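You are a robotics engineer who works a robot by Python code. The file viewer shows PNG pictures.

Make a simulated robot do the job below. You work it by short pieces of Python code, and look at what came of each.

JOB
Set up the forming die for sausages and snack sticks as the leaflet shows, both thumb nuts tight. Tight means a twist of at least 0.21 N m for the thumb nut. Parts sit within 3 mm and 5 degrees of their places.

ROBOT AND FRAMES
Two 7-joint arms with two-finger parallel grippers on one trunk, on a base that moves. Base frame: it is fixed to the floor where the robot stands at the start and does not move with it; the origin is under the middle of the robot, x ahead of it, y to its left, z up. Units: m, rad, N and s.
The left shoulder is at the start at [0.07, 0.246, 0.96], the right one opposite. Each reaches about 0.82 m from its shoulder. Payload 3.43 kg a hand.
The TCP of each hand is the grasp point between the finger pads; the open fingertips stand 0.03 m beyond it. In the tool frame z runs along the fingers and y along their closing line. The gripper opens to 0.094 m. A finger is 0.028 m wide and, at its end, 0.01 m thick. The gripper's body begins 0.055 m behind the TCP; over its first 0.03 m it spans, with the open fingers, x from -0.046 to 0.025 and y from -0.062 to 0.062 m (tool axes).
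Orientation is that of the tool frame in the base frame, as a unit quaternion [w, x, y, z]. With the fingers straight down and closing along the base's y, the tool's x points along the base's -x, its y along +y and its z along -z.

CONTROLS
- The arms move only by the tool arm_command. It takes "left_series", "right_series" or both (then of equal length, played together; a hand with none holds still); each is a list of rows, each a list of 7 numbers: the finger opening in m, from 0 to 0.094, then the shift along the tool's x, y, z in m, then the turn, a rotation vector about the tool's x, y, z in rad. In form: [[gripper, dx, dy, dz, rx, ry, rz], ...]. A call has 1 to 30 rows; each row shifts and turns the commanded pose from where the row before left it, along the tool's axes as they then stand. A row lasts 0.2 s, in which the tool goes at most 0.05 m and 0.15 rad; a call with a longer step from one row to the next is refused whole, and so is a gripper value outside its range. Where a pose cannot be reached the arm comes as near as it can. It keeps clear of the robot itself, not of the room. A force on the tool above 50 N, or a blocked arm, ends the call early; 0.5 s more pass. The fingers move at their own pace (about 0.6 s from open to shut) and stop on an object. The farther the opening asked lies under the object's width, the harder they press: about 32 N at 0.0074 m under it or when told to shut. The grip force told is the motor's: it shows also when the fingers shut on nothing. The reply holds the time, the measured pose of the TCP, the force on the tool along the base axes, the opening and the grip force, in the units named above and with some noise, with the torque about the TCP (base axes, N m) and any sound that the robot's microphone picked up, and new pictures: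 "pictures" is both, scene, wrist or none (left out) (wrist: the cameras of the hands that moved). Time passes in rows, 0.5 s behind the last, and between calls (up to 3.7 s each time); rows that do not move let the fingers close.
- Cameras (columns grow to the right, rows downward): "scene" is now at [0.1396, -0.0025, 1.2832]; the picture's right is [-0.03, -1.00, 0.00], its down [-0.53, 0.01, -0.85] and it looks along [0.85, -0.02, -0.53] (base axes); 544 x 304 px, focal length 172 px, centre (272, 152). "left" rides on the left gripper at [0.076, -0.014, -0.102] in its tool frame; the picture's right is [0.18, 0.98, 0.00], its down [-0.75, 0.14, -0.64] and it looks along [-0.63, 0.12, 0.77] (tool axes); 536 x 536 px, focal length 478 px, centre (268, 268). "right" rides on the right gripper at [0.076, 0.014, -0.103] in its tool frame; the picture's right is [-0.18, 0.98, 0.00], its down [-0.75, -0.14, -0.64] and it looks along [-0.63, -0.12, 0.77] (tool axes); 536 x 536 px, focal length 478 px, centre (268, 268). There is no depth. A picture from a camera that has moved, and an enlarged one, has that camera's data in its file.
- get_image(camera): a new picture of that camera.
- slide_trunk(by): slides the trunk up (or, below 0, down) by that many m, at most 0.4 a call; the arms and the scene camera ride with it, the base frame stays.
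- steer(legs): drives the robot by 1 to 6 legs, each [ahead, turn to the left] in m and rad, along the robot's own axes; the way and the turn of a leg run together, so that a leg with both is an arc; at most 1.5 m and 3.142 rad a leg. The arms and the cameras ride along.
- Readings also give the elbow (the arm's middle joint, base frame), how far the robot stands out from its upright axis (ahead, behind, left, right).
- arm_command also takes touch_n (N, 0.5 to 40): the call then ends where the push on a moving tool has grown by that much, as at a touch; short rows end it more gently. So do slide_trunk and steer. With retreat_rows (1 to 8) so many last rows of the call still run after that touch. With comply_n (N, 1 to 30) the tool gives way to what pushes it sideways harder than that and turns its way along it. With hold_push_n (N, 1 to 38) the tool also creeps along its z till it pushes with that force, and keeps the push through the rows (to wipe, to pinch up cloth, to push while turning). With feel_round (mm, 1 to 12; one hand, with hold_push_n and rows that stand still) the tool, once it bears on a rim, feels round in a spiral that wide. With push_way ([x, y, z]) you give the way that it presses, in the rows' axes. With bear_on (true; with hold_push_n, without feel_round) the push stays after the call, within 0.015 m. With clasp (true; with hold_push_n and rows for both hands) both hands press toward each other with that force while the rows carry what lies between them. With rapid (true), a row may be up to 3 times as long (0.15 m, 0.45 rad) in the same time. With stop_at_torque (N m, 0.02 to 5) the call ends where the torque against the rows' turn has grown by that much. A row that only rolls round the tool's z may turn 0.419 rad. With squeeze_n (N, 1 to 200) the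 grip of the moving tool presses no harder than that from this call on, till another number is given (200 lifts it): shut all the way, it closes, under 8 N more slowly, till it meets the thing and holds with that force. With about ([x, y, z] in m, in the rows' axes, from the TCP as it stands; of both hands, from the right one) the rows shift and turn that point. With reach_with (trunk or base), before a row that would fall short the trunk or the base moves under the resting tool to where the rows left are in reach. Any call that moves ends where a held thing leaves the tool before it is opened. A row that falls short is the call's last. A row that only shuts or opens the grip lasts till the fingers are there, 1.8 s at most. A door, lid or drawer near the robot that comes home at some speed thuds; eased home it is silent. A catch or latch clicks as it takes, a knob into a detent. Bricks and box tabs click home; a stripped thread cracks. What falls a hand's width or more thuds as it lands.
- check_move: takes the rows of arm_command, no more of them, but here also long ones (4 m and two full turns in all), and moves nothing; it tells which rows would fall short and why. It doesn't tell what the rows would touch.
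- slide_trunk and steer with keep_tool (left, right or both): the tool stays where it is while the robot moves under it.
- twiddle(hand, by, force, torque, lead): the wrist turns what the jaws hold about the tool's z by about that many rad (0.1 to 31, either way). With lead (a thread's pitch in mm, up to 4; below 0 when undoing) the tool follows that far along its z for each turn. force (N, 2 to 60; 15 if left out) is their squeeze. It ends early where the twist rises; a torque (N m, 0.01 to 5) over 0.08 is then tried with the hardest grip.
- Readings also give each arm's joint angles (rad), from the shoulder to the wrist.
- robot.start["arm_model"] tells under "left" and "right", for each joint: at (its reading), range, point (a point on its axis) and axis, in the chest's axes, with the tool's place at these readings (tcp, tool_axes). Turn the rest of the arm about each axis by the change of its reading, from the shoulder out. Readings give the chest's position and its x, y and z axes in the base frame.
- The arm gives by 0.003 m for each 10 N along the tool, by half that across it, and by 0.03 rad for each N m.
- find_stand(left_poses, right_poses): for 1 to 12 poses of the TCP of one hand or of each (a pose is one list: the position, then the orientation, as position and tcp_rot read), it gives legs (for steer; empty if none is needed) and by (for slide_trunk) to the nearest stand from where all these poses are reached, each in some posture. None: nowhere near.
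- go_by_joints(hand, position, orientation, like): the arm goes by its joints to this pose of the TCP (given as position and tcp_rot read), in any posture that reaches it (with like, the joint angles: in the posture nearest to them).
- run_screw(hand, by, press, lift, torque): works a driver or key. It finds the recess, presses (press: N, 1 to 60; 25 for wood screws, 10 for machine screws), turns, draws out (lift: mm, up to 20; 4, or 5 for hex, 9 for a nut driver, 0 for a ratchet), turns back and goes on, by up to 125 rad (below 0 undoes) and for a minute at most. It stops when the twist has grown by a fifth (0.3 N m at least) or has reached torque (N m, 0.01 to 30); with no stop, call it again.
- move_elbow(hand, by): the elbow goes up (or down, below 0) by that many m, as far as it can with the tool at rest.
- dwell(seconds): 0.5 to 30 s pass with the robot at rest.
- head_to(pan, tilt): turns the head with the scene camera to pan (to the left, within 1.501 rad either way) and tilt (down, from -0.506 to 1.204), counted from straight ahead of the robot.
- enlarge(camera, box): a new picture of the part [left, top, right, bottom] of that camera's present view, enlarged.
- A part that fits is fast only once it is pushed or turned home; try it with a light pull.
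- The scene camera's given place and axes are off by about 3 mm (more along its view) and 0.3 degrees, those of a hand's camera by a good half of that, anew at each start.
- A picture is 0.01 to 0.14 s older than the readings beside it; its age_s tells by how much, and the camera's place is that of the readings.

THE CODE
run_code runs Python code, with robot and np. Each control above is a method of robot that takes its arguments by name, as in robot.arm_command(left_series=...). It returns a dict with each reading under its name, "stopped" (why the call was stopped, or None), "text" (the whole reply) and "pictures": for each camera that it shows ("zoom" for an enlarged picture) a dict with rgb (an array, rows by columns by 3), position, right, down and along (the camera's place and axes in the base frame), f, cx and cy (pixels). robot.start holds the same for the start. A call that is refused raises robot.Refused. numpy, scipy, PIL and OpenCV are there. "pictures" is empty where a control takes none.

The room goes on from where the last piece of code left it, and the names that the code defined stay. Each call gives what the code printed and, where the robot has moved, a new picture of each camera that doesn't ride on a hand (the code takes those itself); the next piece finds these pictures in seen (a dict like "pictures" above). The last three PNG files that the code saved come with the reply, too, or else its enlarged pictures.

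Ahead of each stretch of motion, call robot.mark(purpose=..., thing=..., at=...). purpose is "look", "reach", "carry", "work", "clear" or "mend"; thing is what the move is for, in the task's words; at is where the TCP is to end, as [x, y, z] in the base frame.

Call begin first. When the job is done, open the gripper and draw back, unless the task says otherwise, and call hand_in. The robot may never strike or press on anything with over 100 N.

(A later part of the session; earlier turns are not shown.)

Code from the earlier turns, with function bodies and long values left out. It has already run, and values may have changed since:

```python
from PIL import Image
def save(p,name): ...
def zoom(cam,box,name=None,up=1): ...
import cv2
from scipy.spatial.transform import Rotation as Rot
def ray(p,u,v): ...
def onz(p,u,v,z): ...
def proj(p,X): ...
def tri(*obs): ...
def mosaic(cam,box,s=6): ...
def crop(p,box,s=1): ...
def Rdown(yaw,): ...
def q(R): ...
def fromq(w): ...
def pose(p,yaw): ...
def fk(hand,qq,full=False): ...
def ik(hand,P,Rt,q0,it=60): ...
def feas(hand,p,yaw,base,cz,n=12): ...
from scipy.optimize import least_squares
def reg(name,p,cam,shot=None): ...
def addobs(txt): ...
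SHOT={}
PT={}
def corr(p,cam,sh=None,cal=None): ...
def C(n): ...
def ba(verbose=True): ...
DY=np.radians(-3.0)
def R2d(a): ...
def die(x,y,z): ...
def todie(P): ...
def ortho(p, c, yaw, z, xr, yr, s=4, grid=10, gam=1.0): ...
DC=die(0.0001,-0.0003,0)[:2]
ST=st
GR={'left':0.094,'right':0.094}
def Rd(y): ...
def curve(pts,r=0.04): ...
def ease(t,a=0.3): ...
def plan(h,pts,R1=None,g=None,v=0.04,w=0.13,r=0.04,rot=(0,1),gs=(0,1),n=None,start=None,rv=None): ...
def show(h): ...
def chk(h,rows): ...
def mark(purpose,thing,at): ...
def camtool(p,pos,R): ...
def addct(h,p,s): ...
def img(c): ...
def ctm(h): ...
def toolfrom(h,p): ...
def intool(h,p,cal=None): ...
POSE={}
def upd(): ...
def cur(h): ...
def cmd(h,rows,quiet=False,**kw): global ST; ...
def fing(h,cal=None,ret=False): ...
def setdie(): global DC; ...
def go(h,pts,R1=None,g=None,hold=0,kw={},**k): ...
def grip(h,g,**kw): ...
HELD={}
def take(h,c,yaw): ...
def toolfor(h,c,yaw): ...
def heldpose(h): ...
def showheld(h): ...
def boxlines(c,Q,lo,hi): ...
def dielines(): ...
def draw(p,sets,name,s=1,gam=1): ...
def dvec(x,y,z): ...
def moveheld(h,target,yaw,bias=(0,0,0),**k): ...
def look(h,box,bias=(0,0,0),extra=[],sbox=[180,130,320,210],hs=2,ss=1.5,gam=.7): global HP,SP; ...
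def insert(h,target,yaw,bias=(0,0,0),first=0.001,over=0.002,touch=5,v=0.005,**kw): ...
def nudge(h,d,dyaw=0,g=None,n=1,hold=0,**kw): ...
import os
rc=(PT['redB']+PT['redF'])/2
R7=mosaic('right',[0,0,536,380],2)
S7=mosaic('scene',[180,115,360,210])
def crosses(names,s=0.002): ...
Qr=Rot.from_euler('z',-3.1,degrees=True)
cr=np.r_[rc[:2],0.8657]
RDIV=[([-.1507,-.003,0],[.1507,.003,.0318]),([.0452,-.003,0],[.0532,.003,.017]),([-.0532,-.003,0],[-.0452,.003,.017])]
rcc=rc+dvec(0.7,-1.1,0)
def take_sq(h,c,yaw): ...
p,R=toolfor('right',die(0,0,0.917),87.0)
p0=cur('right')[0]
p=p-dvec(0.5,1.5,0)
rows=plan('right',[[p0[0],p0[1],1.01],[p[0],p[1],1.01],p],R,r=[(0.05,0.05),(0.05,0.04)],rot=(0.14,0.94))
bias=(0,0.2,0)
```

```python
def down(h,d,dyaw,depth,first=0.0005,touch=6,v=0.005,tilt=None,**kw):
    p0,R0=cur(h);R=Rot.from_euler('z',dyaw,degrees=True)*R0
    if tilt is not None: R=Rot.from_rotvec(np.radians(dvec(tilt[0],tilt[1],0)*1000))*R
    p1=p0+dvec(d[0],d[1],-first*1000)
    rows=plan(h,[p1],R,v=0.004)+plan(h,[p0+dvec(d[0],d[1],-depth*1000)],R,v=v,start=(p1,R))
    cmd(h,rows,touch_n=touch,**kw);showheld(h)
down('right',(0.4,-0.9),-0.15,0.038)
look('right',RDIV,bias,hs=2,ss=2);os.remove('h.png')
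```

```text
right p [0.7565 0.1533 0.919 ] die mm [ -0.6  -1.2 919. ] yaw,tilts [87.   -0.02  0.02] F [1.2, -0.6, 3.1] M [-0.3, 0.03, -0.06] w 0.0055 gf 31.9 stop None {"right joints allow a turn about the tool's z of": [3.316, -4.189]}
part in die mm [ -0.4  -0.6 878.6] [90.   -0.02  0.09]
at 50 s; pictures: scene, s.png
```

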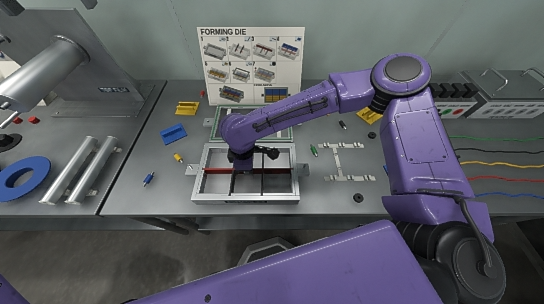

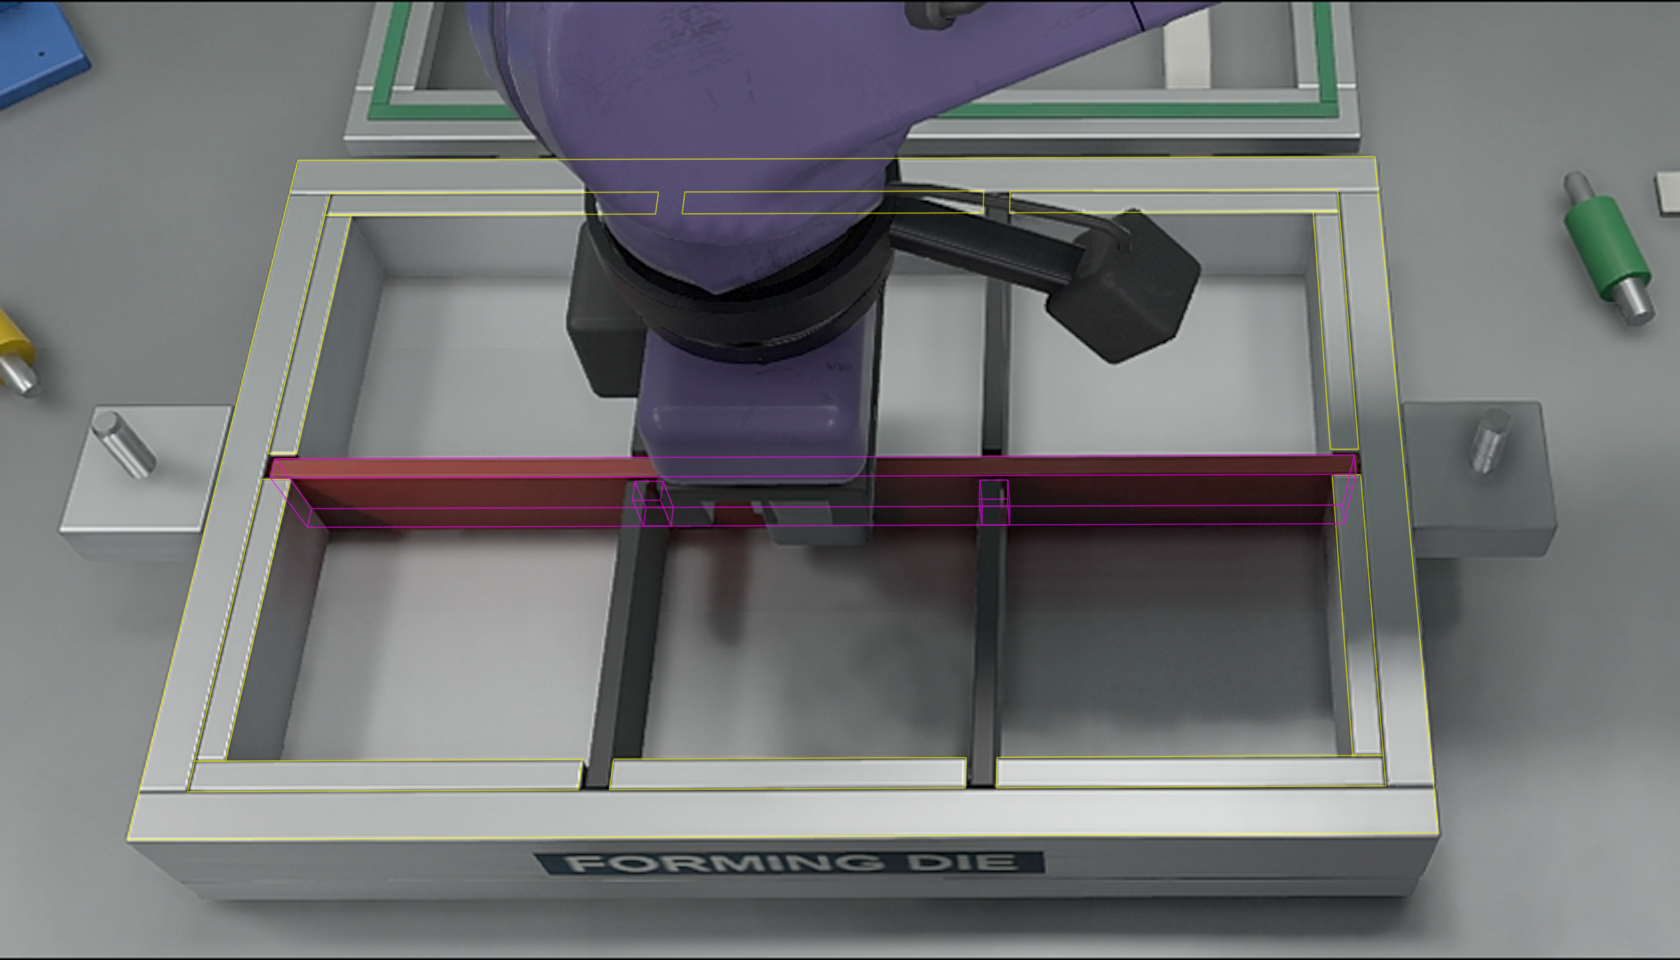

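```python
zp=0.8657
def platefit(p,corners):
    W=np.array([onz(p,u,v,zp)[:2] for u,v in corners]); c=W.mean(0)
    a=(W[1]-W[0]+W[2]-W[3])/2;b=(W[3]-W[0]+W[2]-W[1])/2
    ya=np.degrees(np.arctan2(a[1],a[0]));yb=np.degrees(np.arctan2(b[1],b[0]))
    print(c,'len',np.linalg.norm(a).round(4),np.linalg.norm(b).round(4),'yaw',ya.round(1),yb.round(1)); return np.r_[c,0.8597],ya
PL={}
PL['bL']=platefit(C('L2'),[(934,139),(703,176),(738,368),(950,338)])
PL['yL']=platefit(C('L2'),[(773,510),(588,425),(524,562),(699,639)])
PL['bR2']=platefit(C('S2'),[(1591,829),(1522,692),(1653,683),(1722,818)])
PL['bR1']=platefit(C('S2'),[(1712,594),(1611,640),(1519,552),(1618,507)])
PL['yR1']=platefit(C('S2'),[(1189,389),(1098,327),(1163,283),(1253,341)])
PL['yR2']=platefit(C('S2'),[(1519,392),(1443,445),(1356,382),(1433,333)])
ims=[ortho(C('L2' if k[1]=='L' else 'S2'),c,np.radians(y),zp,[-60,60],[-55,55],5,gam=0.7) for k,(c,y) in PL.items()]
Image.fromarray(np.vstack([np.hstack(ims[:3]),np.hstack(ims[3:])])).save('o1.png')
print('blue rib',tri((C('L2'),923,250),(C('SA'),466,432),(C('S2'),196,508)),tri((C('L2'),741,277),(C('SA'),648,393),(C('S2'),303,463)),tri((C('L2'),745,304),(C('SA'),640,382),(C('S2'),296,452)))
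print('yel rib',tri((C('L2'),731,561),(C('SA'),655,284),(C('S2'),279,343)),tri((C('L2'),554,555),(C('SA'),829,259),(C('S2'),394,313)))
```

```text
[0.9632 0.472 ] len 0.0897 0.0785 yaw -58.7 31.0
[1.1116 0.4444] len 0.0898 0.078 yaw -94.9 -5.2
[ 0.7228 -0.3819] len 0.0881 0.0807 yaw 0.3 -88.7
[ 0.8507 -0.4378] len 0.0889 0.078 yaw 111.1 22.1
[ 1.0902 -0.1985] len 0.0893 0.0783 yaw 38.2 -52.2
[ 1.0229 -0.3821] len 0.0906 0.0777 yaw 122.3 32.6
blue rib (array([0.9415, 0.4995, 0.8838]), [0.0017, 0.0009, 0.0011]) (array([0.9787, 0.4384, 0.8828]), [0.0015, 0.0008, 0.0007]) (array([0.9872, 0.4442, 0.8845]), [0.0009, 0.0003, 0.0009])
yel rib (array([1.0978, 0.4814, 0.8843]), [0.0001, 0.0002, 0.0003]) (array([1.1273, 0.4057, 0.8833]), [0.0017, 0.0015, 0.0029])
at 50 s; pictures: o1.png
```

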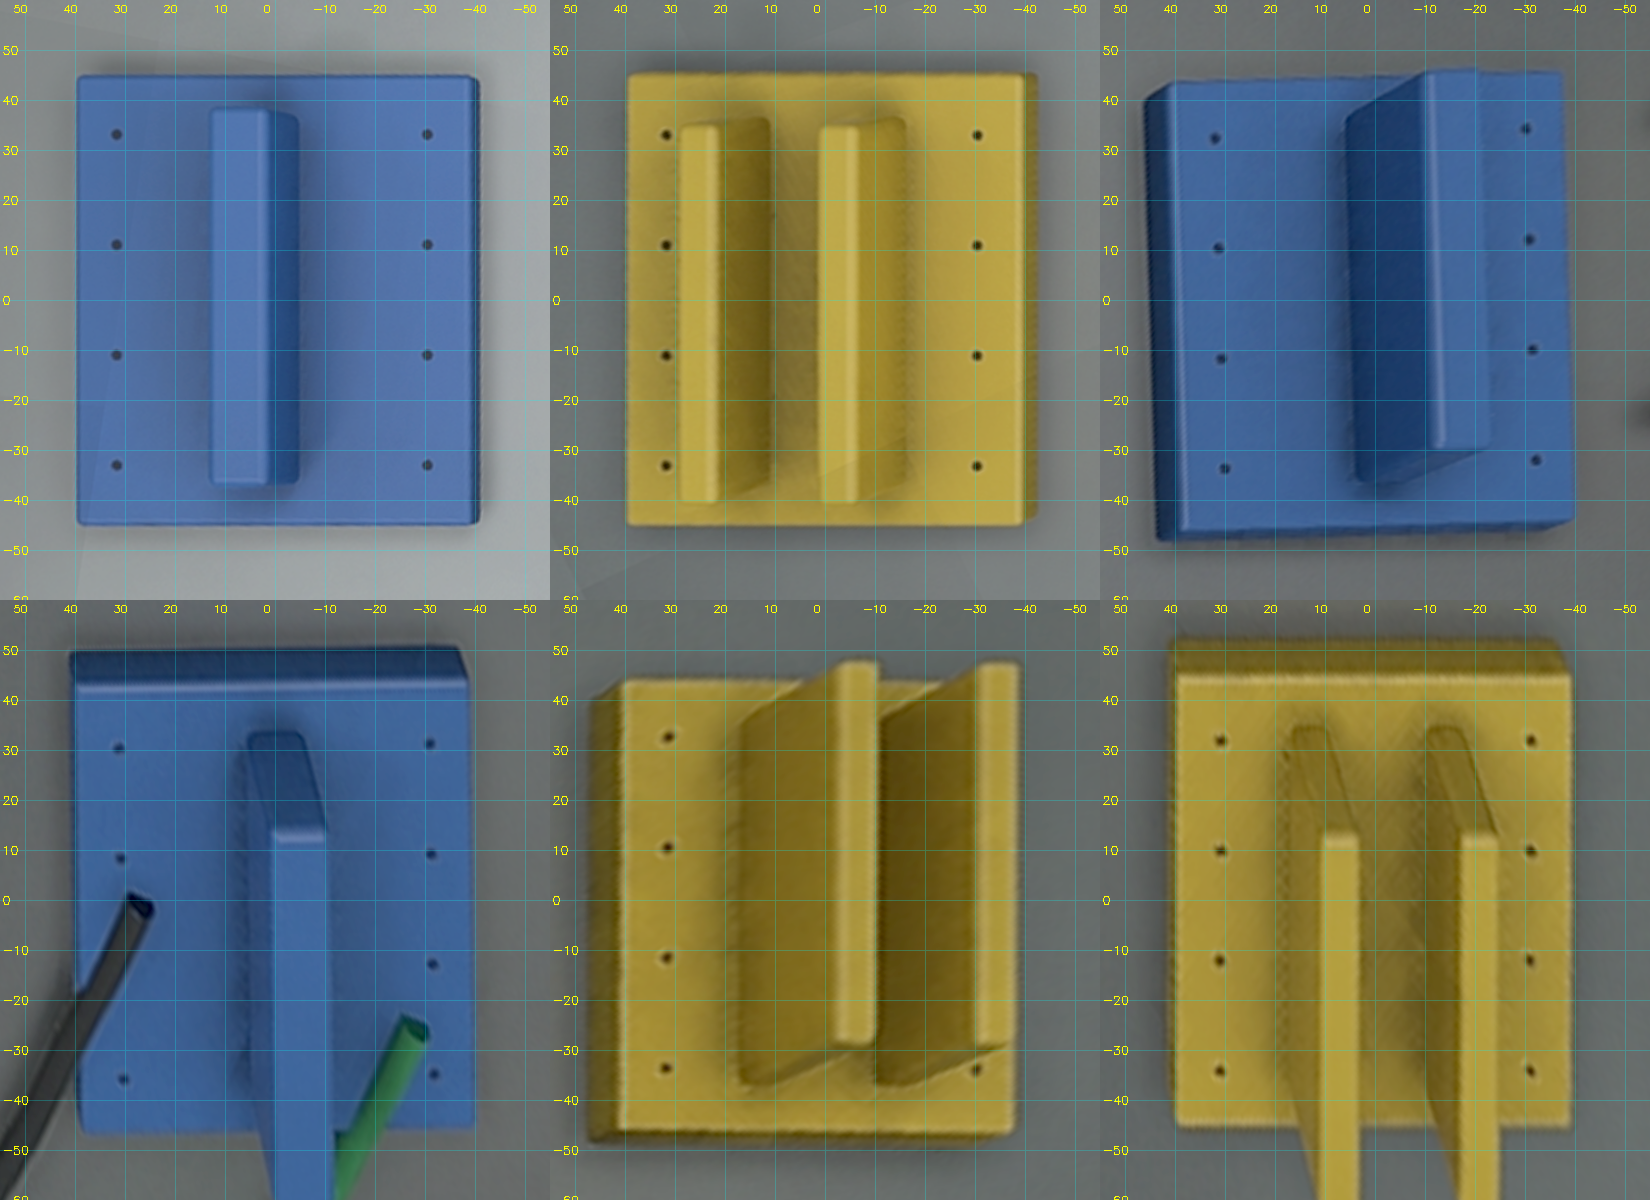

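```python
def adj(k,dx,dy,dyaw):
    c,y=PL[k]; PL[k]=(c+np.r_[R2d(np.radians(y))@[dx/1e3,dy/1e3],0],y+dyaw)
adj('bR2',0.3,-0.9,1.7);adj('bR1',-2,-0.6,0.8);adj('yR1',-0.5,0.6,-0.3);adj('yR2',-1,0,0)
RAW={h:POSE[h] for h in POSE}
def integ(P,rows):
    p,R=P;p=p.copy()
    for r in rows: p=p+R.apply(r[1:4]);R=R*Rot.from_rotvec(r[4:7])
    return p,R
KG={'left':0.5,'right':1.0}
def upd(moved={},reset=[]):
    for h in ['left','right']:
        p=img(h); addct(h,p,ST); RAW[h]=toolfrom(h,p)
        if h in reset or (h in moved and ST['stopped']): POSE[h]=RAW[h];KG[h]=1.0;continue
        pp,R=integ(POSE[h],moved.get(h,[]))
        F=np.array(ST.get(h+'_mean force',ST[h+'_force']))
        if np.linalg.norm(F)<2.2 or KG[h]==1.0:
            k=max(KG[h],0.5 if np.linalg.norm(pp-POSE[h][0])>0.1 else 0.3)
            if np.linalg.norm(pp-RAW[h][0])>0.006: k=1;print('off from command',h,RAW[h][0]-pp)
            pp=pp+k*(RAW[h][0]-pp);R=Rot.from_rotvec(k*(RAW[h][1]*R.inv()).as_rotvec())*R;KG[h]=k/(1+k)
        POSE[h]=(pp,R)
def cmd(h,rows,quiet=False,**kw):
    global ST
    for i in range(0,len(rows),30):
        ST=robot.arm_command(**{h+'_series':rows[i:i+30]},**kw)
        if ST['stopped']: break
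    GR[h]=rows[-1][0]; upd({h:rows})
    if not quiet: show(h)
    return ST
def show(h):
    p,R=cur(h); e=(R*Rd(0).inv()).as_euler('zyx',degrees=True)
    ex={k:v for k,v in ST.items() if k not in robot.start and 'allow' not in k and not k.startswith('stopped') and not ('mean force' in k and not k.startswith(h))}
    print(h,'p',p,'raw-est mm',((RAW[h][0]-p)*1e3).round(1),'ypr',e.round(2),'F',ST[h+'_force'],'M',ST[h+'_moment'],'w',ST[h+'_width'],'gf',ST[h+'_grip_force'],'stop',(ST['stopped'] or '')[:90],ex)
HOLES=np.array([[x,y,6] for x in (-33,-11,11,33) for y in (-31,31)])/1e3
def findholes(p,c,Q,rad=0.006):
    g=p['rgb'].astype(np.float32).max(2); out=[]
    for i,hh in enumerate(HOLES):
        W=c+Q.apply(hh);u,v=proj(p,W);s=p['f']/((W-p['position'])@p['along']);r=int(rad*s)
        if not(6<u<g.shape[1]-6 and 6<v<g.shape[0]-6): continue
        sg=0.0006*s
        l,t=max(0,int(u)-2*r),max(0,int(v)-2*r);w=g[t:int(v)+2*r,l:int(u)+2*r]
        k=int(0.0035*s)|1
        ws=cv2.GaussianBlur(w,(0,0),max(0.7,sg/4))
        bg=cv2.morphologyEx(ws,cv2.MORPH_CLOSE,cv2.getStructuringElement(cv2.MORPH_ELLIPSE,(k,k)))
        d=(bg-ws)/np.maximum(bg,1);db=cv2.GaussianBlur(d,(0,0),sg)
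        yy,xx=np.mgrid[:w.shape[0],:w.shape[1]];db[(xx+l-u)**2+(yy+t-v)**2>r*r]=0
        j=np.unravel_index(db.argmax(),db.shape)
        if db[j]<0.2: continue
        rr=(xx-j[1])**2+(yy-j[0])**2
        ring=p['rgb'][t:t+w.shape[0],l:l+w.shape[1]][(rr>(0.0016*s)**2)&(rr<(0.0022*s)**2)].astype(float)
        if np.percentile((ring.max(1)-ring.min(1))/np.maximum(ring.max(1),1),10)<0.25: continue
        m=(rr<(0.0018*s)**2)&(d>0.5*d[j])
        out.append((i,xx[m].mean()+l+.5,yy[m].mean()+t+.5))
    return out
def fitplate(p,c,Q,dof=3,rad=0.006):
    H=findholes(p,c,Q,rad); ii=[h[0] for h in H];uv=np.array([h[1:] for h in H])
    sg=np.array([5e-3,5e-3,1e-6,1e-6,1e-6,0.1]) if dof==3 else np.array([5e-3,5e-3,1e-3,0.01,0.01,0.1])
    def P(x): return c+Q.apply(x[:3]),Q*Rot.from_rotvec(x[3:])
    def f(x):
        cc,QQ=P(x); return np.r_[(proj(p,cc+QQ.apply(HOLES[ii]))-uv).ravel()/0.7,x/sg]
    r=least_squares(f,np.zeros(6),x_scale=sg,loss='soft_l1',f_scale=2)
    print('holes',ii,'shift mm',(r.x[:3]*1e3).round(1),'rot deg',np.degrees(r.x[3:]).round(2),'rms px',(0.7*np.sqrt(np.mean(r.fun[:-6]**2))).round(2))
    return P(r.x)
def Rz(y): return Rot.from_euler('z',y,degrees=True)
def yawof(Q): return Q.as_euler('zyx',degrees=True)[0]
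PB=[([-.045,-.039,0],[.045,.039,.006]),([-.036,-.006,.006],[.036,.006,.024])]
PY=[([-.045,-.039,0],[.045,.039,.006]),([-.036,-.017,.006],[.036,-.009,.024]),([-.036,.009,.006],[.036,.017,.024])]
def lines(c,Q,B): return sum([boxlines(c,Q,*b) for b in B],[])
def handpic(h,s=2):
    p=mosaic(h,[0,0,536,380],s); T=intool(h,p); pp,R=cur(h); P=dict(T)
    P['position']=pp+R.apply(T['position'])
    for k in ['right','down','along']: P[k]=R.apply(T[k])
    return P,T
for k in ['bR2','bR1','yR1','yR2']:
    c,Q=fitplate(C('S2'),PL[k][0],Rz(PL[k][1]),rad=0.003); PL[k]=(c,yawof(Q))
print(PL)
mark('clear','red divider',cur('right')[0]+[0,0,0.06])
grip('right',0.02)
c,y=PL['bR2'];p0=cur('right')[0]
rows=plan('right',[[p0[0],p0[1],0.995],[c[0],c[1],0.995],[c[0],c[1],0.935]],Rd(y),g=0.034,r=[(0.04,0.04),(0.1,0.05)],rot=(0.08,0.95),gs=(0.1,0.8));print(len(rows));chk('right',rows)
```

```text
holes [0, 1, 2, 3, 4, 5, 6, 7] shift mm [-0.1  0.9  0. ] rot deg [-0.    0.    0.01] rms px 0.21
holes [0, 1, 2, 4, 5, 6, 7] shift mm [-0.2  0.4  0. ] rot deg [0.   0.   0.04] rms px 0.15
holes [0, 1, 3, 5, 7] shift mm [-0.3  0.   0. ] rot deg [-0.   0.  -0.1] rms px 0.13
holes [0, 1, 2, 3, 4, 5, 6, 7] shift mm [-0.1 -0.   0. ] rot deg [ 0.   -0.   -0.04] rms px 0.18
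{'bL': (array([0.9632, 0.472 , 0.8597]), np.float64(-58.66008704139768)), 'yL': (array([1.1116, 0.4444, 0.8597]), np.float64(-94.91196612015321)), 'bR2': (array([ 0.723 , -0.3819,  0.8597]), np.float64(2.0141313704114054)), 'bR1': (array([ 0.8517, -0.4398,  0.8597]), np.float64(111.95810872938866)), 'yR1': (array([ 1.0892, -0.1985,  0.8597]), np.float64(37.82895102397371)), 'yR2': (array([ 1.0235, -0.3831,  0.8597]), np.float64(122.2947719181018))}
right p [0.7568 0.1533 0.919 ] raw-est mm [0. 0. 0.] ypr [86.97  0.02 -0.  ] F [0.2, 0.0, 0.4] M [-0.01, -0.04, 0.02] w 0.0204 gf 0.2 stop  {'right_mean force': [-0.11, 0.3, -0.2]}
23
every row is in reach
at 51 s; pictures: scene
```

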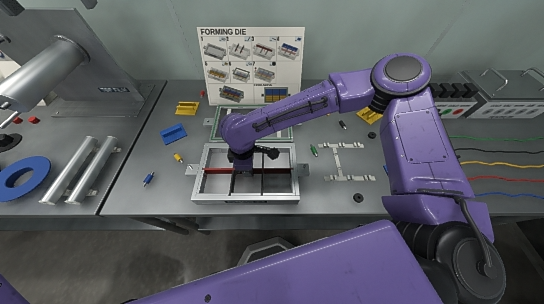

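```python
t=robot.check_move(right_series=rows+[[0.03,0,0,0.018,0,0,0]]*2)['text'];print(t)
if 'every row is in reach' in t:
    mark('reach','first blue insert',[c[0],c[1],0.899])
    cmd('right',rows+[[rows[-1][0]]+[0]*6]); print(ST['right_joint angles'],ST['right_elbow'],ST['chest position'])
    P,T=handpic('right'); pc,pQ=fitplate(P,c,Rz(y))
    draw(P,[(lines(pc,pQ,PB),(255,255,0))],'h.png')
```

```text
every row is in reach
off from command right [ 0.0001 -0.0017 -0.0058]
right p [ 0.7231 -0.3836  0.9292] raw-est mm [0. 0. 0.] ypr [ 2.11 -0.04  0.09] F [0.4, -0.9, -1.0] M [0.0, 0.0, -0.02] w 0.0346 gf 0.0 stop  {}
[2.162, 2.313, 1.19, 2.203, -0.963, -2.36, 0.984] [0.399, -0.4011, 1.0329] [0.3659, 0.0818, 1.1393]
holes [0, 1, 2, 3] shift mm [-0.5  0.3  0. ] rot deg [-0.    0.   -0.23] rms px 1.28
at 56 s; pictures: scene, h.png
```

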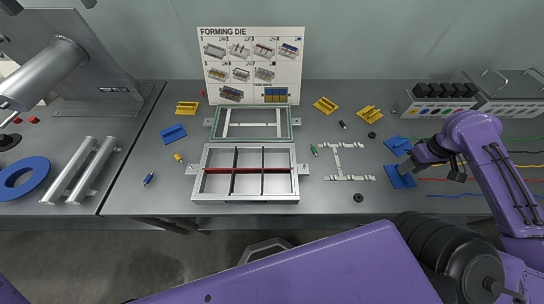

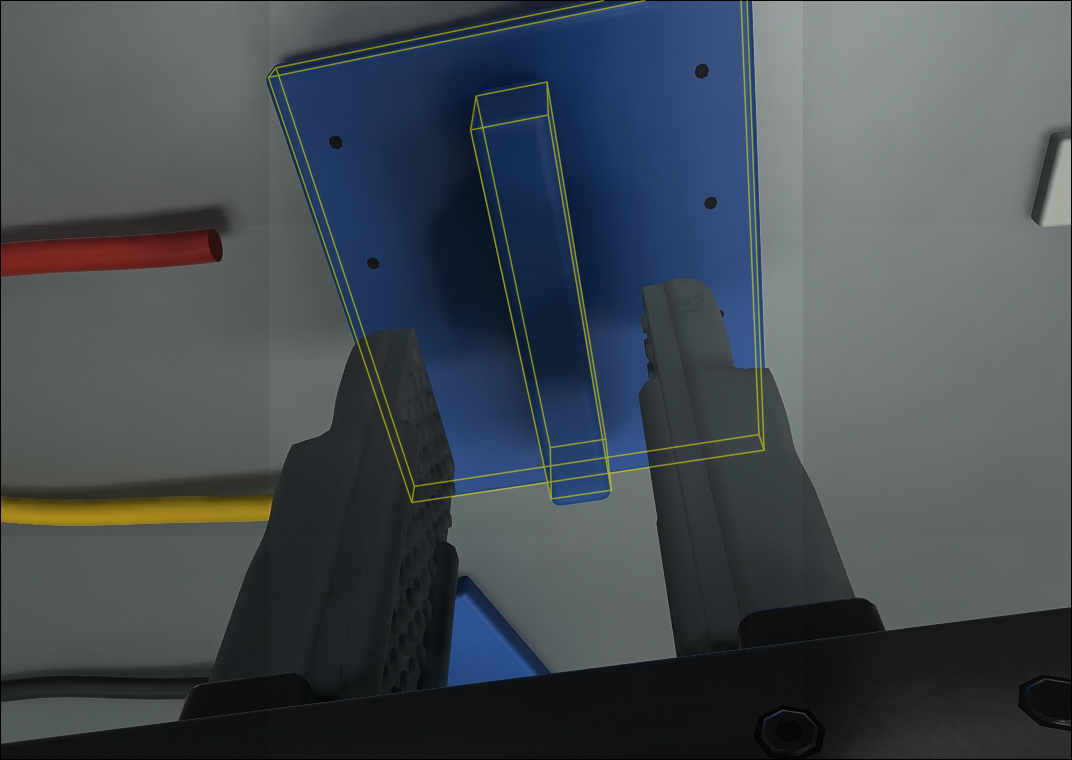

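```python
KF={h:[POSE[h][0].copy(),POSE[h][1],np.diag([1e-6]*3+[0.004**2]*3)] for h in POSE}
KF['right'][1]=Rot.from_euler('x',0.25,degrees=True)*KF['right'][1]
def skew(a): return np.array([[0,-a[2],a[1]],[a[2],0,-a[0]],[-a[1],a[0],0]])
def upd(moved={}):
    for h in ['left','right']:
        pic=img(h); addct(h,pic,ST); RAW[h]=toolfrom(h,pic)
        p0,R0,S=KF[h];p,R=integ((p0,R0),moved.get(h,[]))
        A=np.eye(6);A[:3,3:]=-skew(p-p0);S=A@S@A.T+np.diag([0.0003**2]*3+[0.0004**2]*3)
        F=np.linalg.norm(ST.get(h+'_mean force',ST[h+'_force']))
        e=np.r_[RAW[h][0]-p,(RAW[h][1]*R.inv()).as_rotvec()]
        if (h in moved and ST['stopped']) or np.linalg.norm(e[:3])>0.012: S=S+np.diag([1.]*3+[0.002**2]*3)
        if np.linalg.norm(e[3:])>0.03: S=S+np.diag([1e-4]*3+[1.]*3)
        Rm=np.diag([(0.001+0.0003*max(0,F-1.5))**2]*3+[0.004**2]*3)
        K=S@np.linalg.inv(S+Rm);x=K@e
        KF[h]=[p+x[:3],Rot.from_rotvec(x[3:])*R,(np.eye(6)-K)@S]
        POSE[h]=(RAW[h][0]+0.5*(KF[h][0]-RAW[h][0]),Rot.from_rotvec(0.3*(KF[h][1]*RAW[h][1].inv()).as_rotvec())*RAW[h][1])
def tocmd(h,rows):
    E=KF[h][1].inv()*POSE[h][1]
    return [[r[0]]+E.apply(r[1:4]).tolist()+E.apply(r[4:7]).tolist() for r in rows]
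def cmd(h,rows,quiet=False,**kw):
    global ST
    rows=tocmd(h,rows)
    for i in range(0,len(rows),30):
        ST=robot.arm_command(**{h+'_series':rows[i:i+30]},**kw)
        if ST['stopped']: break
    GR[h]=rows[-1][0]; upd({h:rows})
    if not quiet: show(h)
    return ST
PB[1][1][2]=0.025;PY[1][1][2]=0.025;PY[2][1][2]=0.025
def inhand(h,B,name='h.png'):
    P,T=handpic(h); t,Q=fitplate(T,*HELD[h],dof=6); HELD[h]=(t,Q)
    print('in hand',t,(Rd(0)*Q).as_euler('zyx',degrees=True).round(2))
    if name: draw(T,[(lines(t,Q,B),(255,255,0))],name)
go('right',[[pc[0],pc[1],0.899]],Rd(yawof(pQ)),g=0.024,v=0.012)
grip('right',0.0)
take('right',pc,yawof(pQ)); inhand('right',PB)
```

```text
right p [ 0.7238 -0.38    0.8995] raw-est mm [0.4 0.5 0.2] ypr [ 1.64 -0.03  0.12] F [-0.1, 0.3, -0.5] M [0.02, 0.01, 0.0] w 0.0256 gf 0.1 stop  {}
right p [ 0.7239 -0.3797  0.8995] raw-est mm [0.2 0.4 0.1] ypr [ 1.64 -0.04  0.18] F [0.1, 0.5, -0.2] M [0.03, 0.02, 0.01] w 0.0111 gf 31.6 stop  {'right_mean force': [0.03, 0.49, 0.35]}
held [ 0.0015 -0.002   0.0398]
holes [0, 1, 2, 3, 5, 7] shift mm [-0.1  2.2  0.6] rot deg [ 0.03 -0.03 -0.01] rms px 0.05
in hand [0.0016 0.0002 0.0392] [ 0.13  0.01 -0.15]
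at 58 s; pictures: scene, h.png
```

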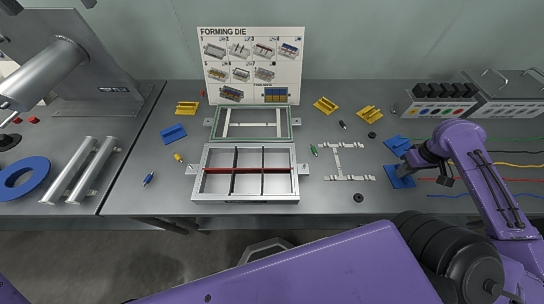

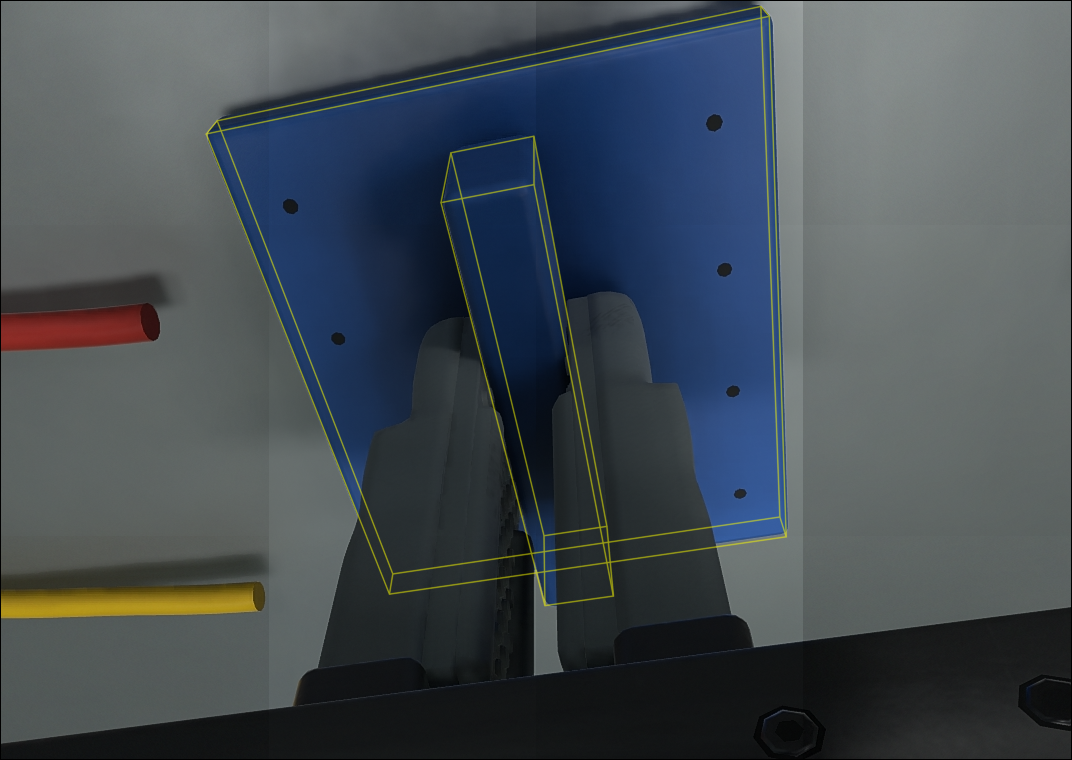

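```python
def divlines():
    L=[]
    def rect(x0,x1,y0,y1,z=0.9093):
        P=[(x0,y0),(x1,y0),(x1,y1),(x0,y1)]
        for a,b in zip(P,P[1:]+P[:1]): L.append((die(a[0]/1e3,a[1]/1e3,z),die(b[0]/1e3,b[1]/1e3,z)))
    rect(-3,3,-150.7,150.7);rect(-90.7,90.7,45.9,51.9);rect(-90.7,90.7,-52.7,-46.7)
    return L
def carry(h,thing,px,py,yaw,zh=0.919,top=1.005,**k):
    p,R=toolfor(h,die(px,py,zh),yaw); p0=cur(h)[0]
    mark('carry',thing,toolfor(h,die(px,py,0.8775),yaw)[0])
    rows=plan(h,[[p0[0],p0[1],top],[p[0],p[1],top],p],R,r=[(0.07,0.08),(0.07,0.04)],**{'rot':(0.05,0.95),**k})
    t=robot.check_move(**{h+'_series':tocmd(h,rows)[:30]})['text'];print(len(rows),t)
    if 'every row is in reach' in t: cmd(h,rows+[[rows[-1][0]]+[0]*6]);showheld(h)
def look2(h,B,px,py,bias=(0,0,0),sc=True):
    global HP,SP
    P,T=handpic(h,2); HP=P
    t,Q=fitplate(T,*HELD[h],dof=6,rad=0.003); HELD[h]=(t,Q); showheld(h)
    P['position']=P['position']+dvec(*bias);c,Q=heldpose(h);c=c+dvec(*bias)
    draw(P,[(dielines()+divlines(),(255,255,0))],'h.png',1.4,gam=.7)
    if sc:
        u,v=proj(corr(img('scene'),'scene'),die(px,py,0.915));SP=mosaic('scene',[int(u)-35,int(v)-25,int(u)+35,int(v)+25])
        draw(corr(SP,'scene',SHOT['S2']),[(dielines()+divlines(),(255,255,0)),(lines(c,Q,B[:1]),(255,0,255))],'s.png',2.5,gam=.7)
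carry('right','first blue insert',0.0437,-0.0004,87)
look2('right',PB,0.0437,0)
```

```text
23 every row is in reach
right p [0.7989 0.1543 0.9568] raw-est mm [-0.2  0.5 -0.1] ypr [87.28  0.03 -0.23] F [0.3, 0.5, -1.5] M [0.0, 0.01, 0.0] w 0.0111 gf 32.3 stop  {}
part in die mm [ 41.5   0.3 917.6] [90.41 -0.13 -0.25]
holes [0, 1, 2, 3, 5, 7] shift mm [-0.   0.   0.1] rot deg [ 0.08 -0.02 -0.14] rms px 0.06
part in die mm [ 41.4   0.3 917.7] [90.27 -0.05 -0.23]
at 63 s; pictures: scene, h.png, s.png
```

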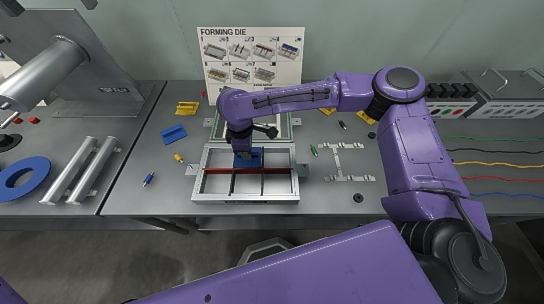

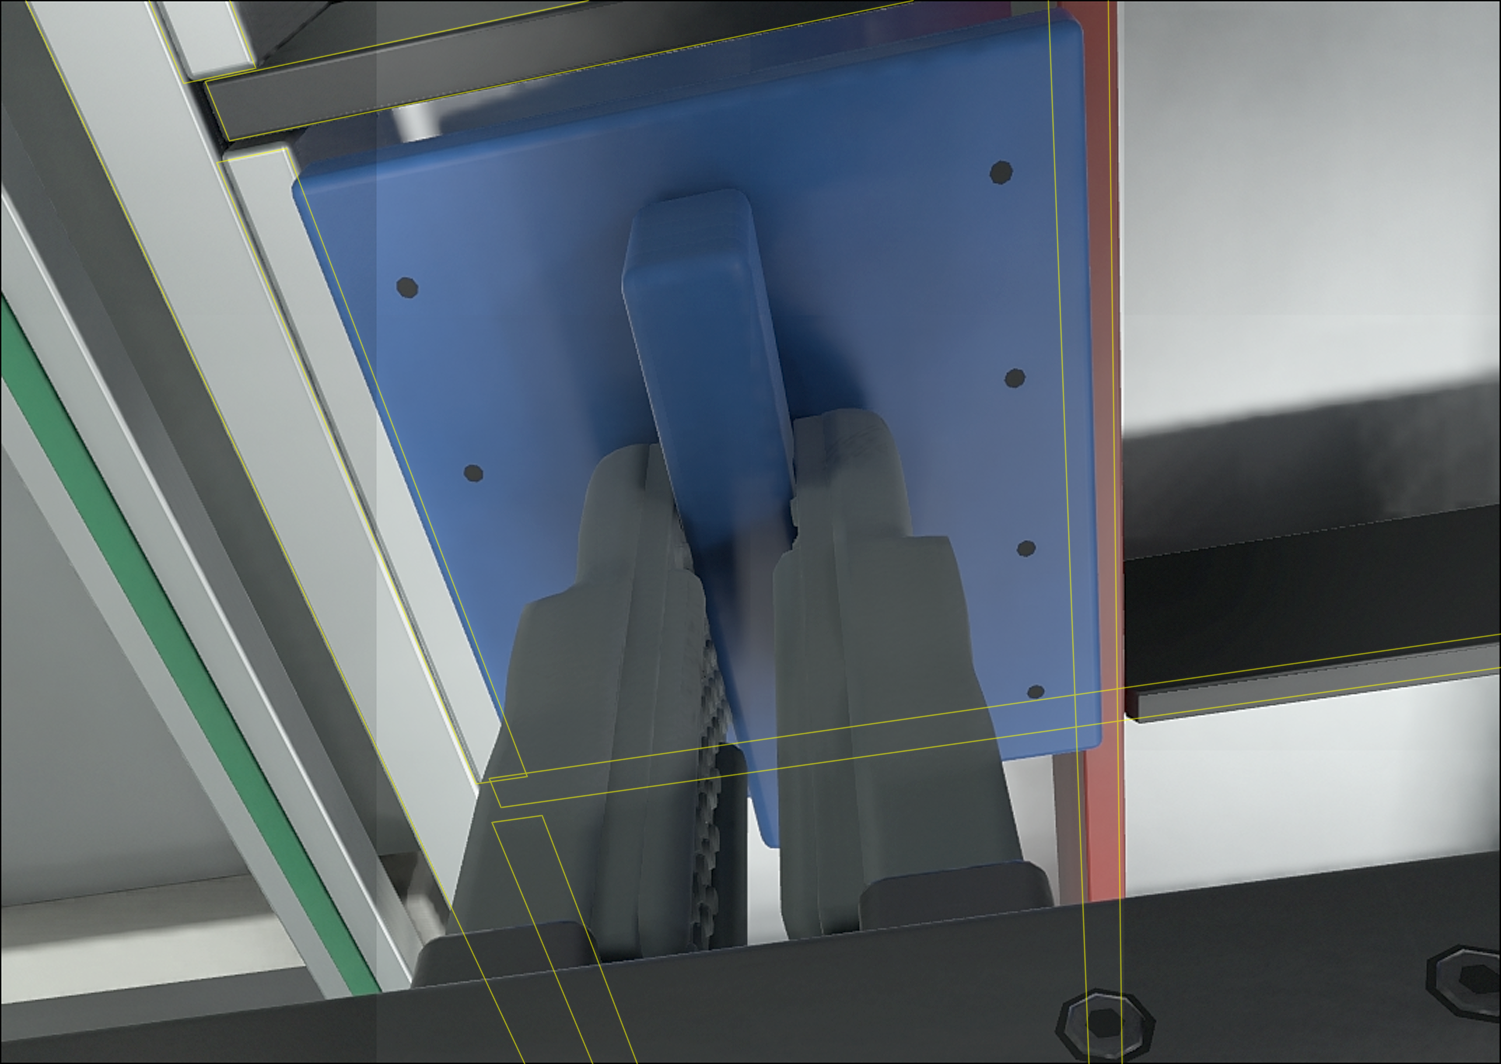

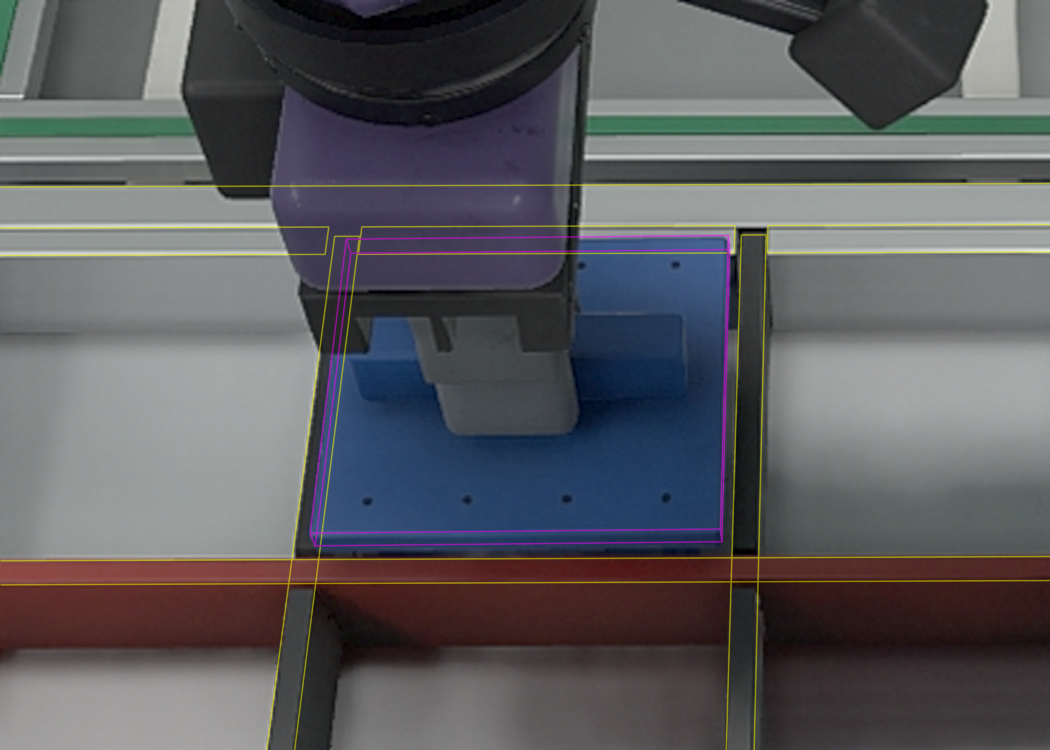

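```python
def seat(h,px,py,yaw,bias=(0,0,0),zf=0.8775,first=0.003,touch=4,over=0.002):
    c,Q=heldpose(h);cd=todie(c)*1000+np.array(bias);e=(Rot.from_euler('z',-DY)*Q).as_euler('zyx',degrees=True)
    p0,R0=cur(h);p,R=toolfor(h,die(px,py,zf)-dvec(*bias),yaw)
    p1=np.array([p[0],p[1],p0[2]-first])
    rows=plan(h,[p1],R,v=0.003)+plan(h,[p-[0,0,over]],R,v=0.005,start=(p1,R))
    cmd(h,rows,touch_n=touch);showheld(h)
seat('right',0.0434,-0.0001,87)
look2('right',PB,0.0437,0,sc=False)
```

```text
right p [0.8    0.1526 0.9333] raw-est mm [-0. -0.  0.] ypr [86.82  0.1   0.2 ] F [-1.0, -0.5, -0.3] M [-0.05, 0.05, 0.01] w 0.0111 gf 32.4 stop stopped in row 11 (right hand): the force on the tool changed by as much as was asked; the {}
part in die mm [ 42.6  -1.1 894.1] [89.81  0.04  0.19]
holes [0, 1, 2, 3, 5, 7] shift mm [0.  0.1 0. ] rot deg [ 0.01 -0.02 -0.  ] rms px 0.06
part in die mm [ 42.5  -1.1 894.1] [89.81  0.05  0.21]
at 66 s; pictures: scene, h.png
```

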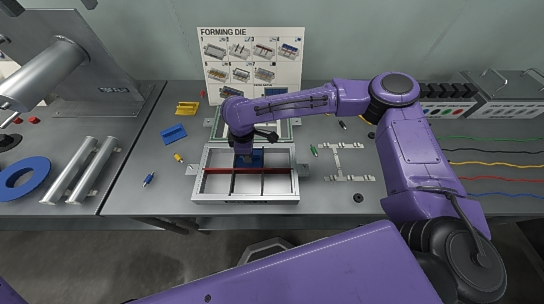

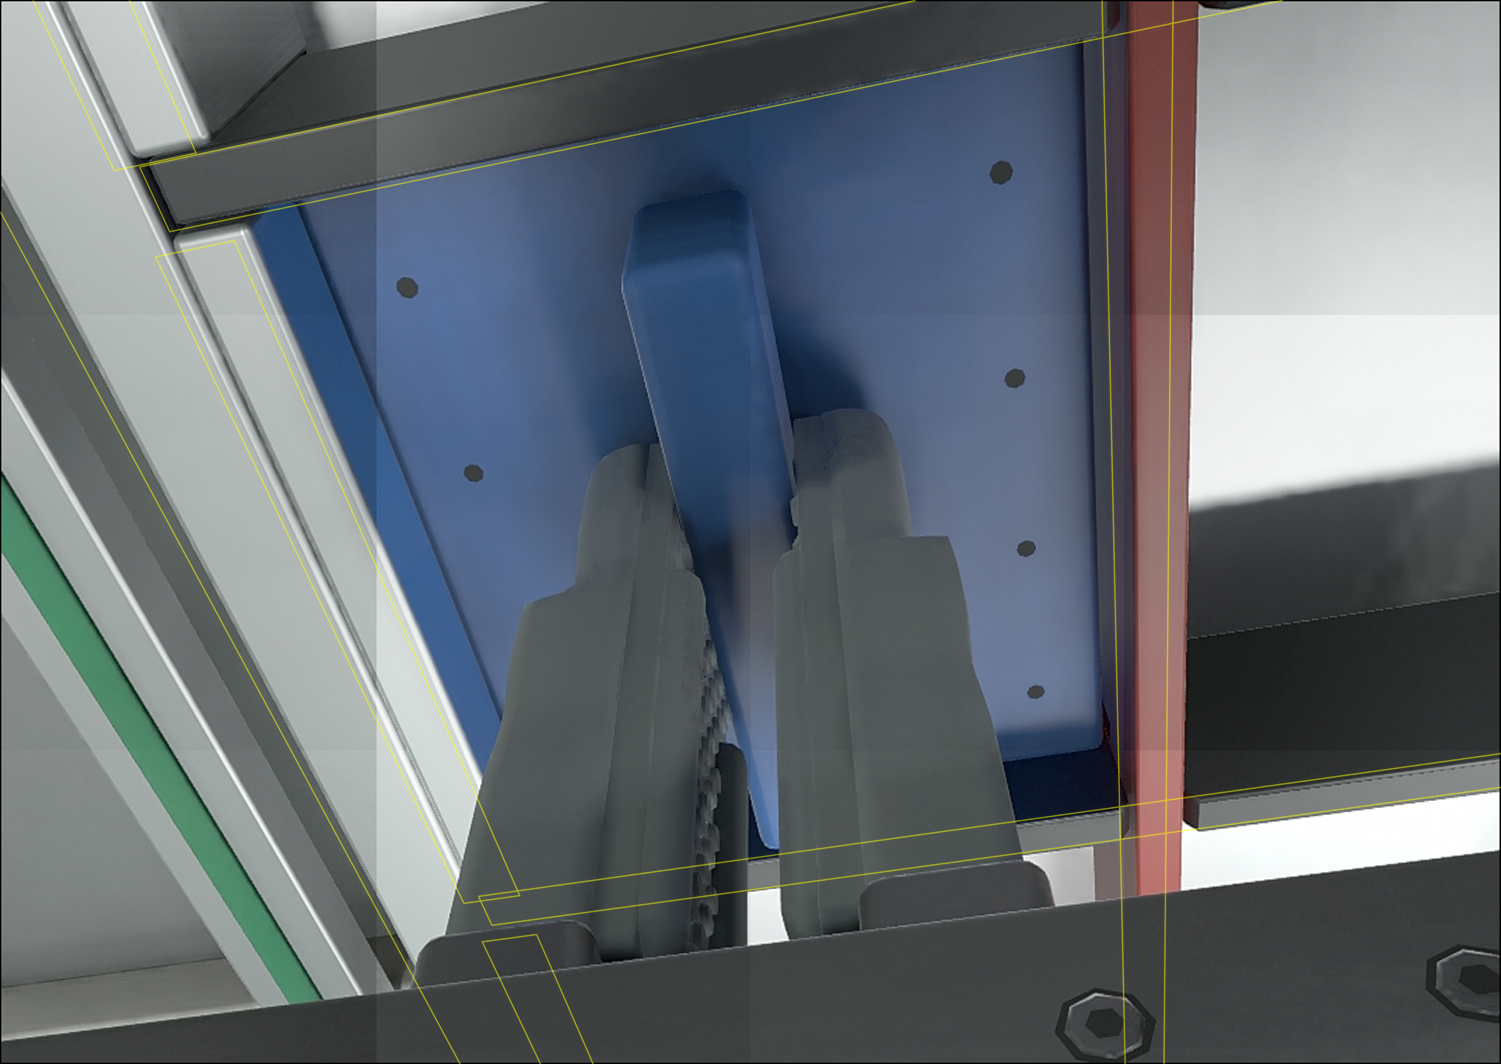

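```python
down('right',(0,0.7),0.1,0.0185,first=0.0002,touch=6)
look2('right',PB,0.0437,0,sc=False)
```

```text
right p [0.802  0.1537 0.9185] raw-est mm [0. 0. 0.] ypr [86.77  0.02  0.08] F [0.1, 0.1, 0.6] M [-0.07, 0.04, 0.06] w 0.0111 gf 31.7 stop stopped in row 7 (right hand): the force on the tool changed by as much as was asked; the  {}
part in die mm [ 44.5   0.  879.3] [89.76 -0.04  0.1 ]
holes [0, 1, 2, 3, 5, 7] shift mm [0. 0. 0.] rot deg [ 0.04  0.05 -0.01] rms px 0.05
part in die mm [ 44.5   0.  879.4] [89.76 -0.    0.05]
at 68 s; pictures: scene, h.png
```

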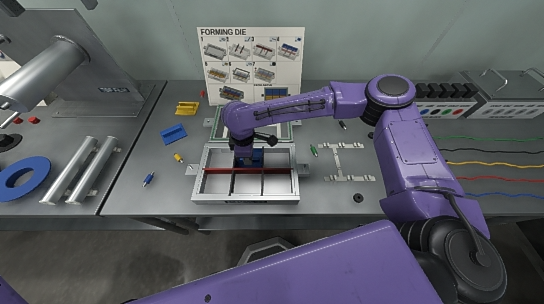

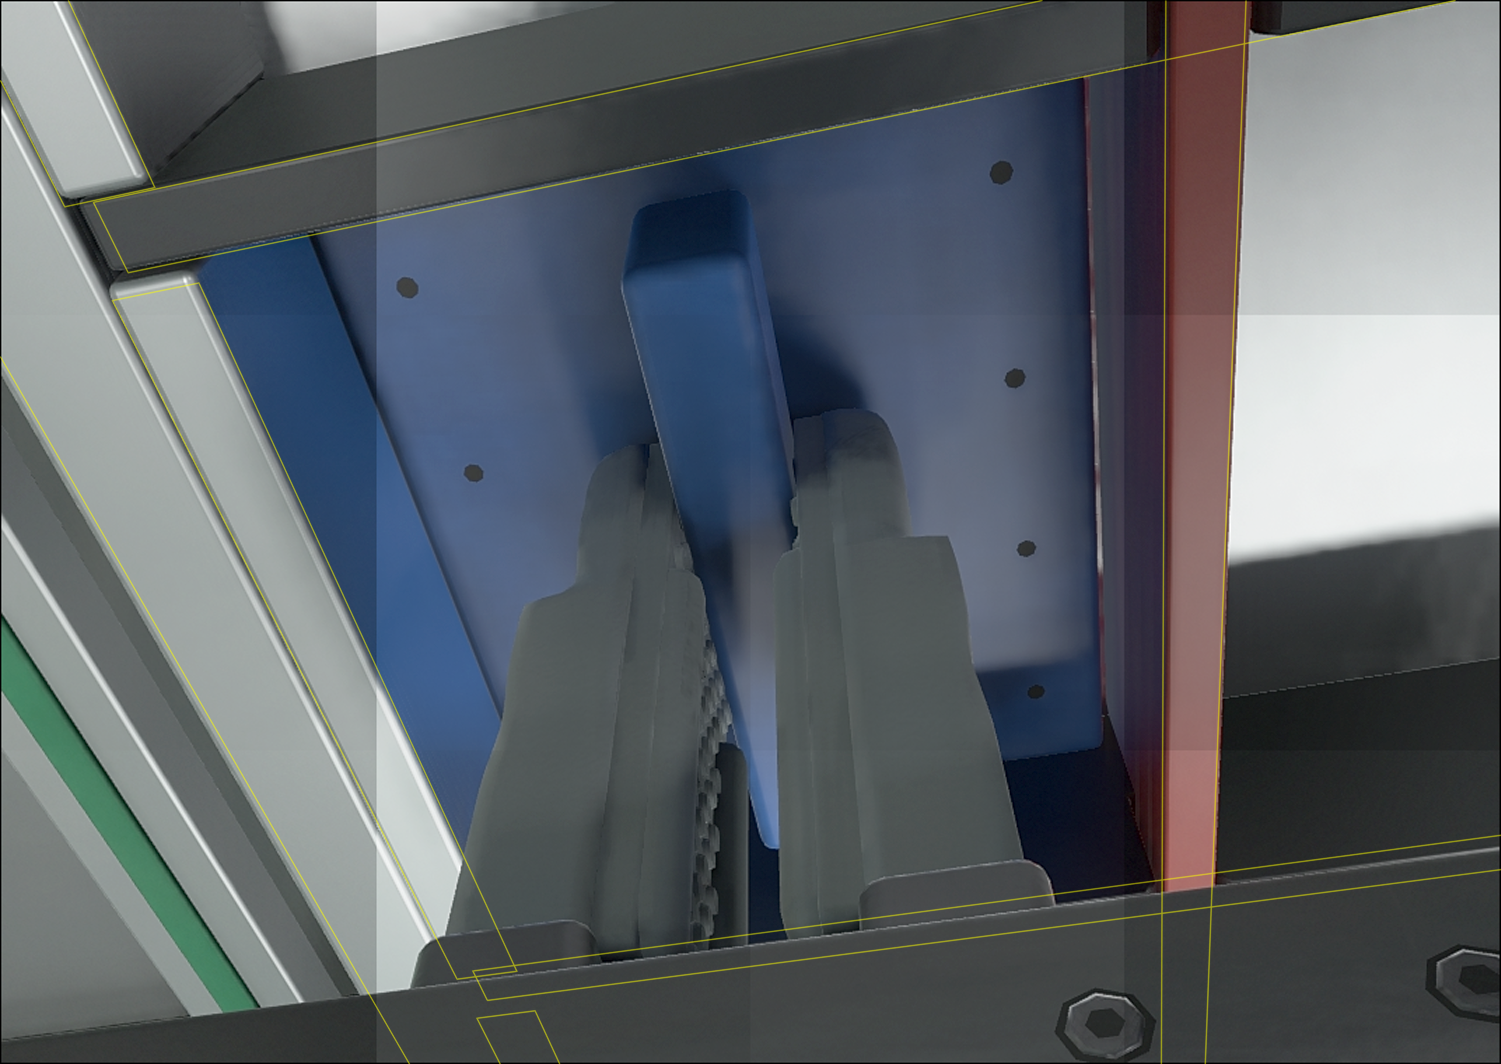

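```python
def reach(h,thing,k,g,yaw=None,top=0.995,zh=0.937,B=PB,pre=None):
    global pc,pQ
    c,y=PL[k];y=y if yaw is None else yaw;p0=cur(h)[0]
    pts=([[p0[0],p0[1],top]] if pre is None else pre)+[[c[0],c[1],top],[c[0],c[1],zh]]
    rows=plan(h,pts,Rd(y),g=g,r=[(0.04,0.04),(0.1,0.05)] if pre is None else [(0.1,0.05)]*len(pts),rot=(0.1,0.95) if pre is None else (0,1),gs=(0.15,0.8))
    t=robot.check_move(**{h+'_series':(tocmd(h,rows)+[[g,0,0,zh-0.898,0,0,0]])[:30]})['text'];print(len(rows),t)
    if 'every row is in reach' not in t: return
    mark('reach',thing,[c[0],c[1],0.899])
    cmd(h,rows+[[g]+[0]*6]); print(ST[h+'_joint angles'],ST[h+'_elbow'],ST['chest position'])
    P,T=handpic(h); pc,pQ=fitplate(P,c,Rz(y),dof=6)
    draw(P,[(lines(pc,pQ,B[:1]),(255,255,0))],'h.png',gam=.8)
mark('clear','first blue insert',cur('right')[0]+[0,0,0.06])
grip('right',0.024)
reach('right','second blue insert','bR1',0.03)
save(mosaic('scene',[185,135,315,205]),'s.png')
```

```text
right p [0.8021 0.1536 0.9183] raw-est mm [ 0.  -0.  -0.1] ypr [86.77  0.02  0.05] F [0.0, 0.0, 0.6] M [-0.03, 0.0, 0.01] w 0.0243 gf 0.0 stop  {'right_mean force': [-0.04, -0.04, 0.77]}
25 every row is in reach
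right p [ 0.8519 -0.4416  0.9365] raw-est mm [ 0.2 -0.8 -0.2] ypr [111.85   0.24  -0.17] F [0.2, 0.3, -0.6] M [0.01, 0.04, 0.01] w 0.0301 gf 0.0 stop  {}
[1.868, 1.792, 1.297, 1.634, -1.004, -1.946, -1.253] [0.5152, -0.4316, 1.1258] [0.3664, 0.0827, 1.1414]
holes [0, 1, 2] shift mm [1.3 0.2 0.6] rot deg [-0.09  0.06  0.04] rms px 0.08
at 74 s; pictures: scene, h.png, s.png
```

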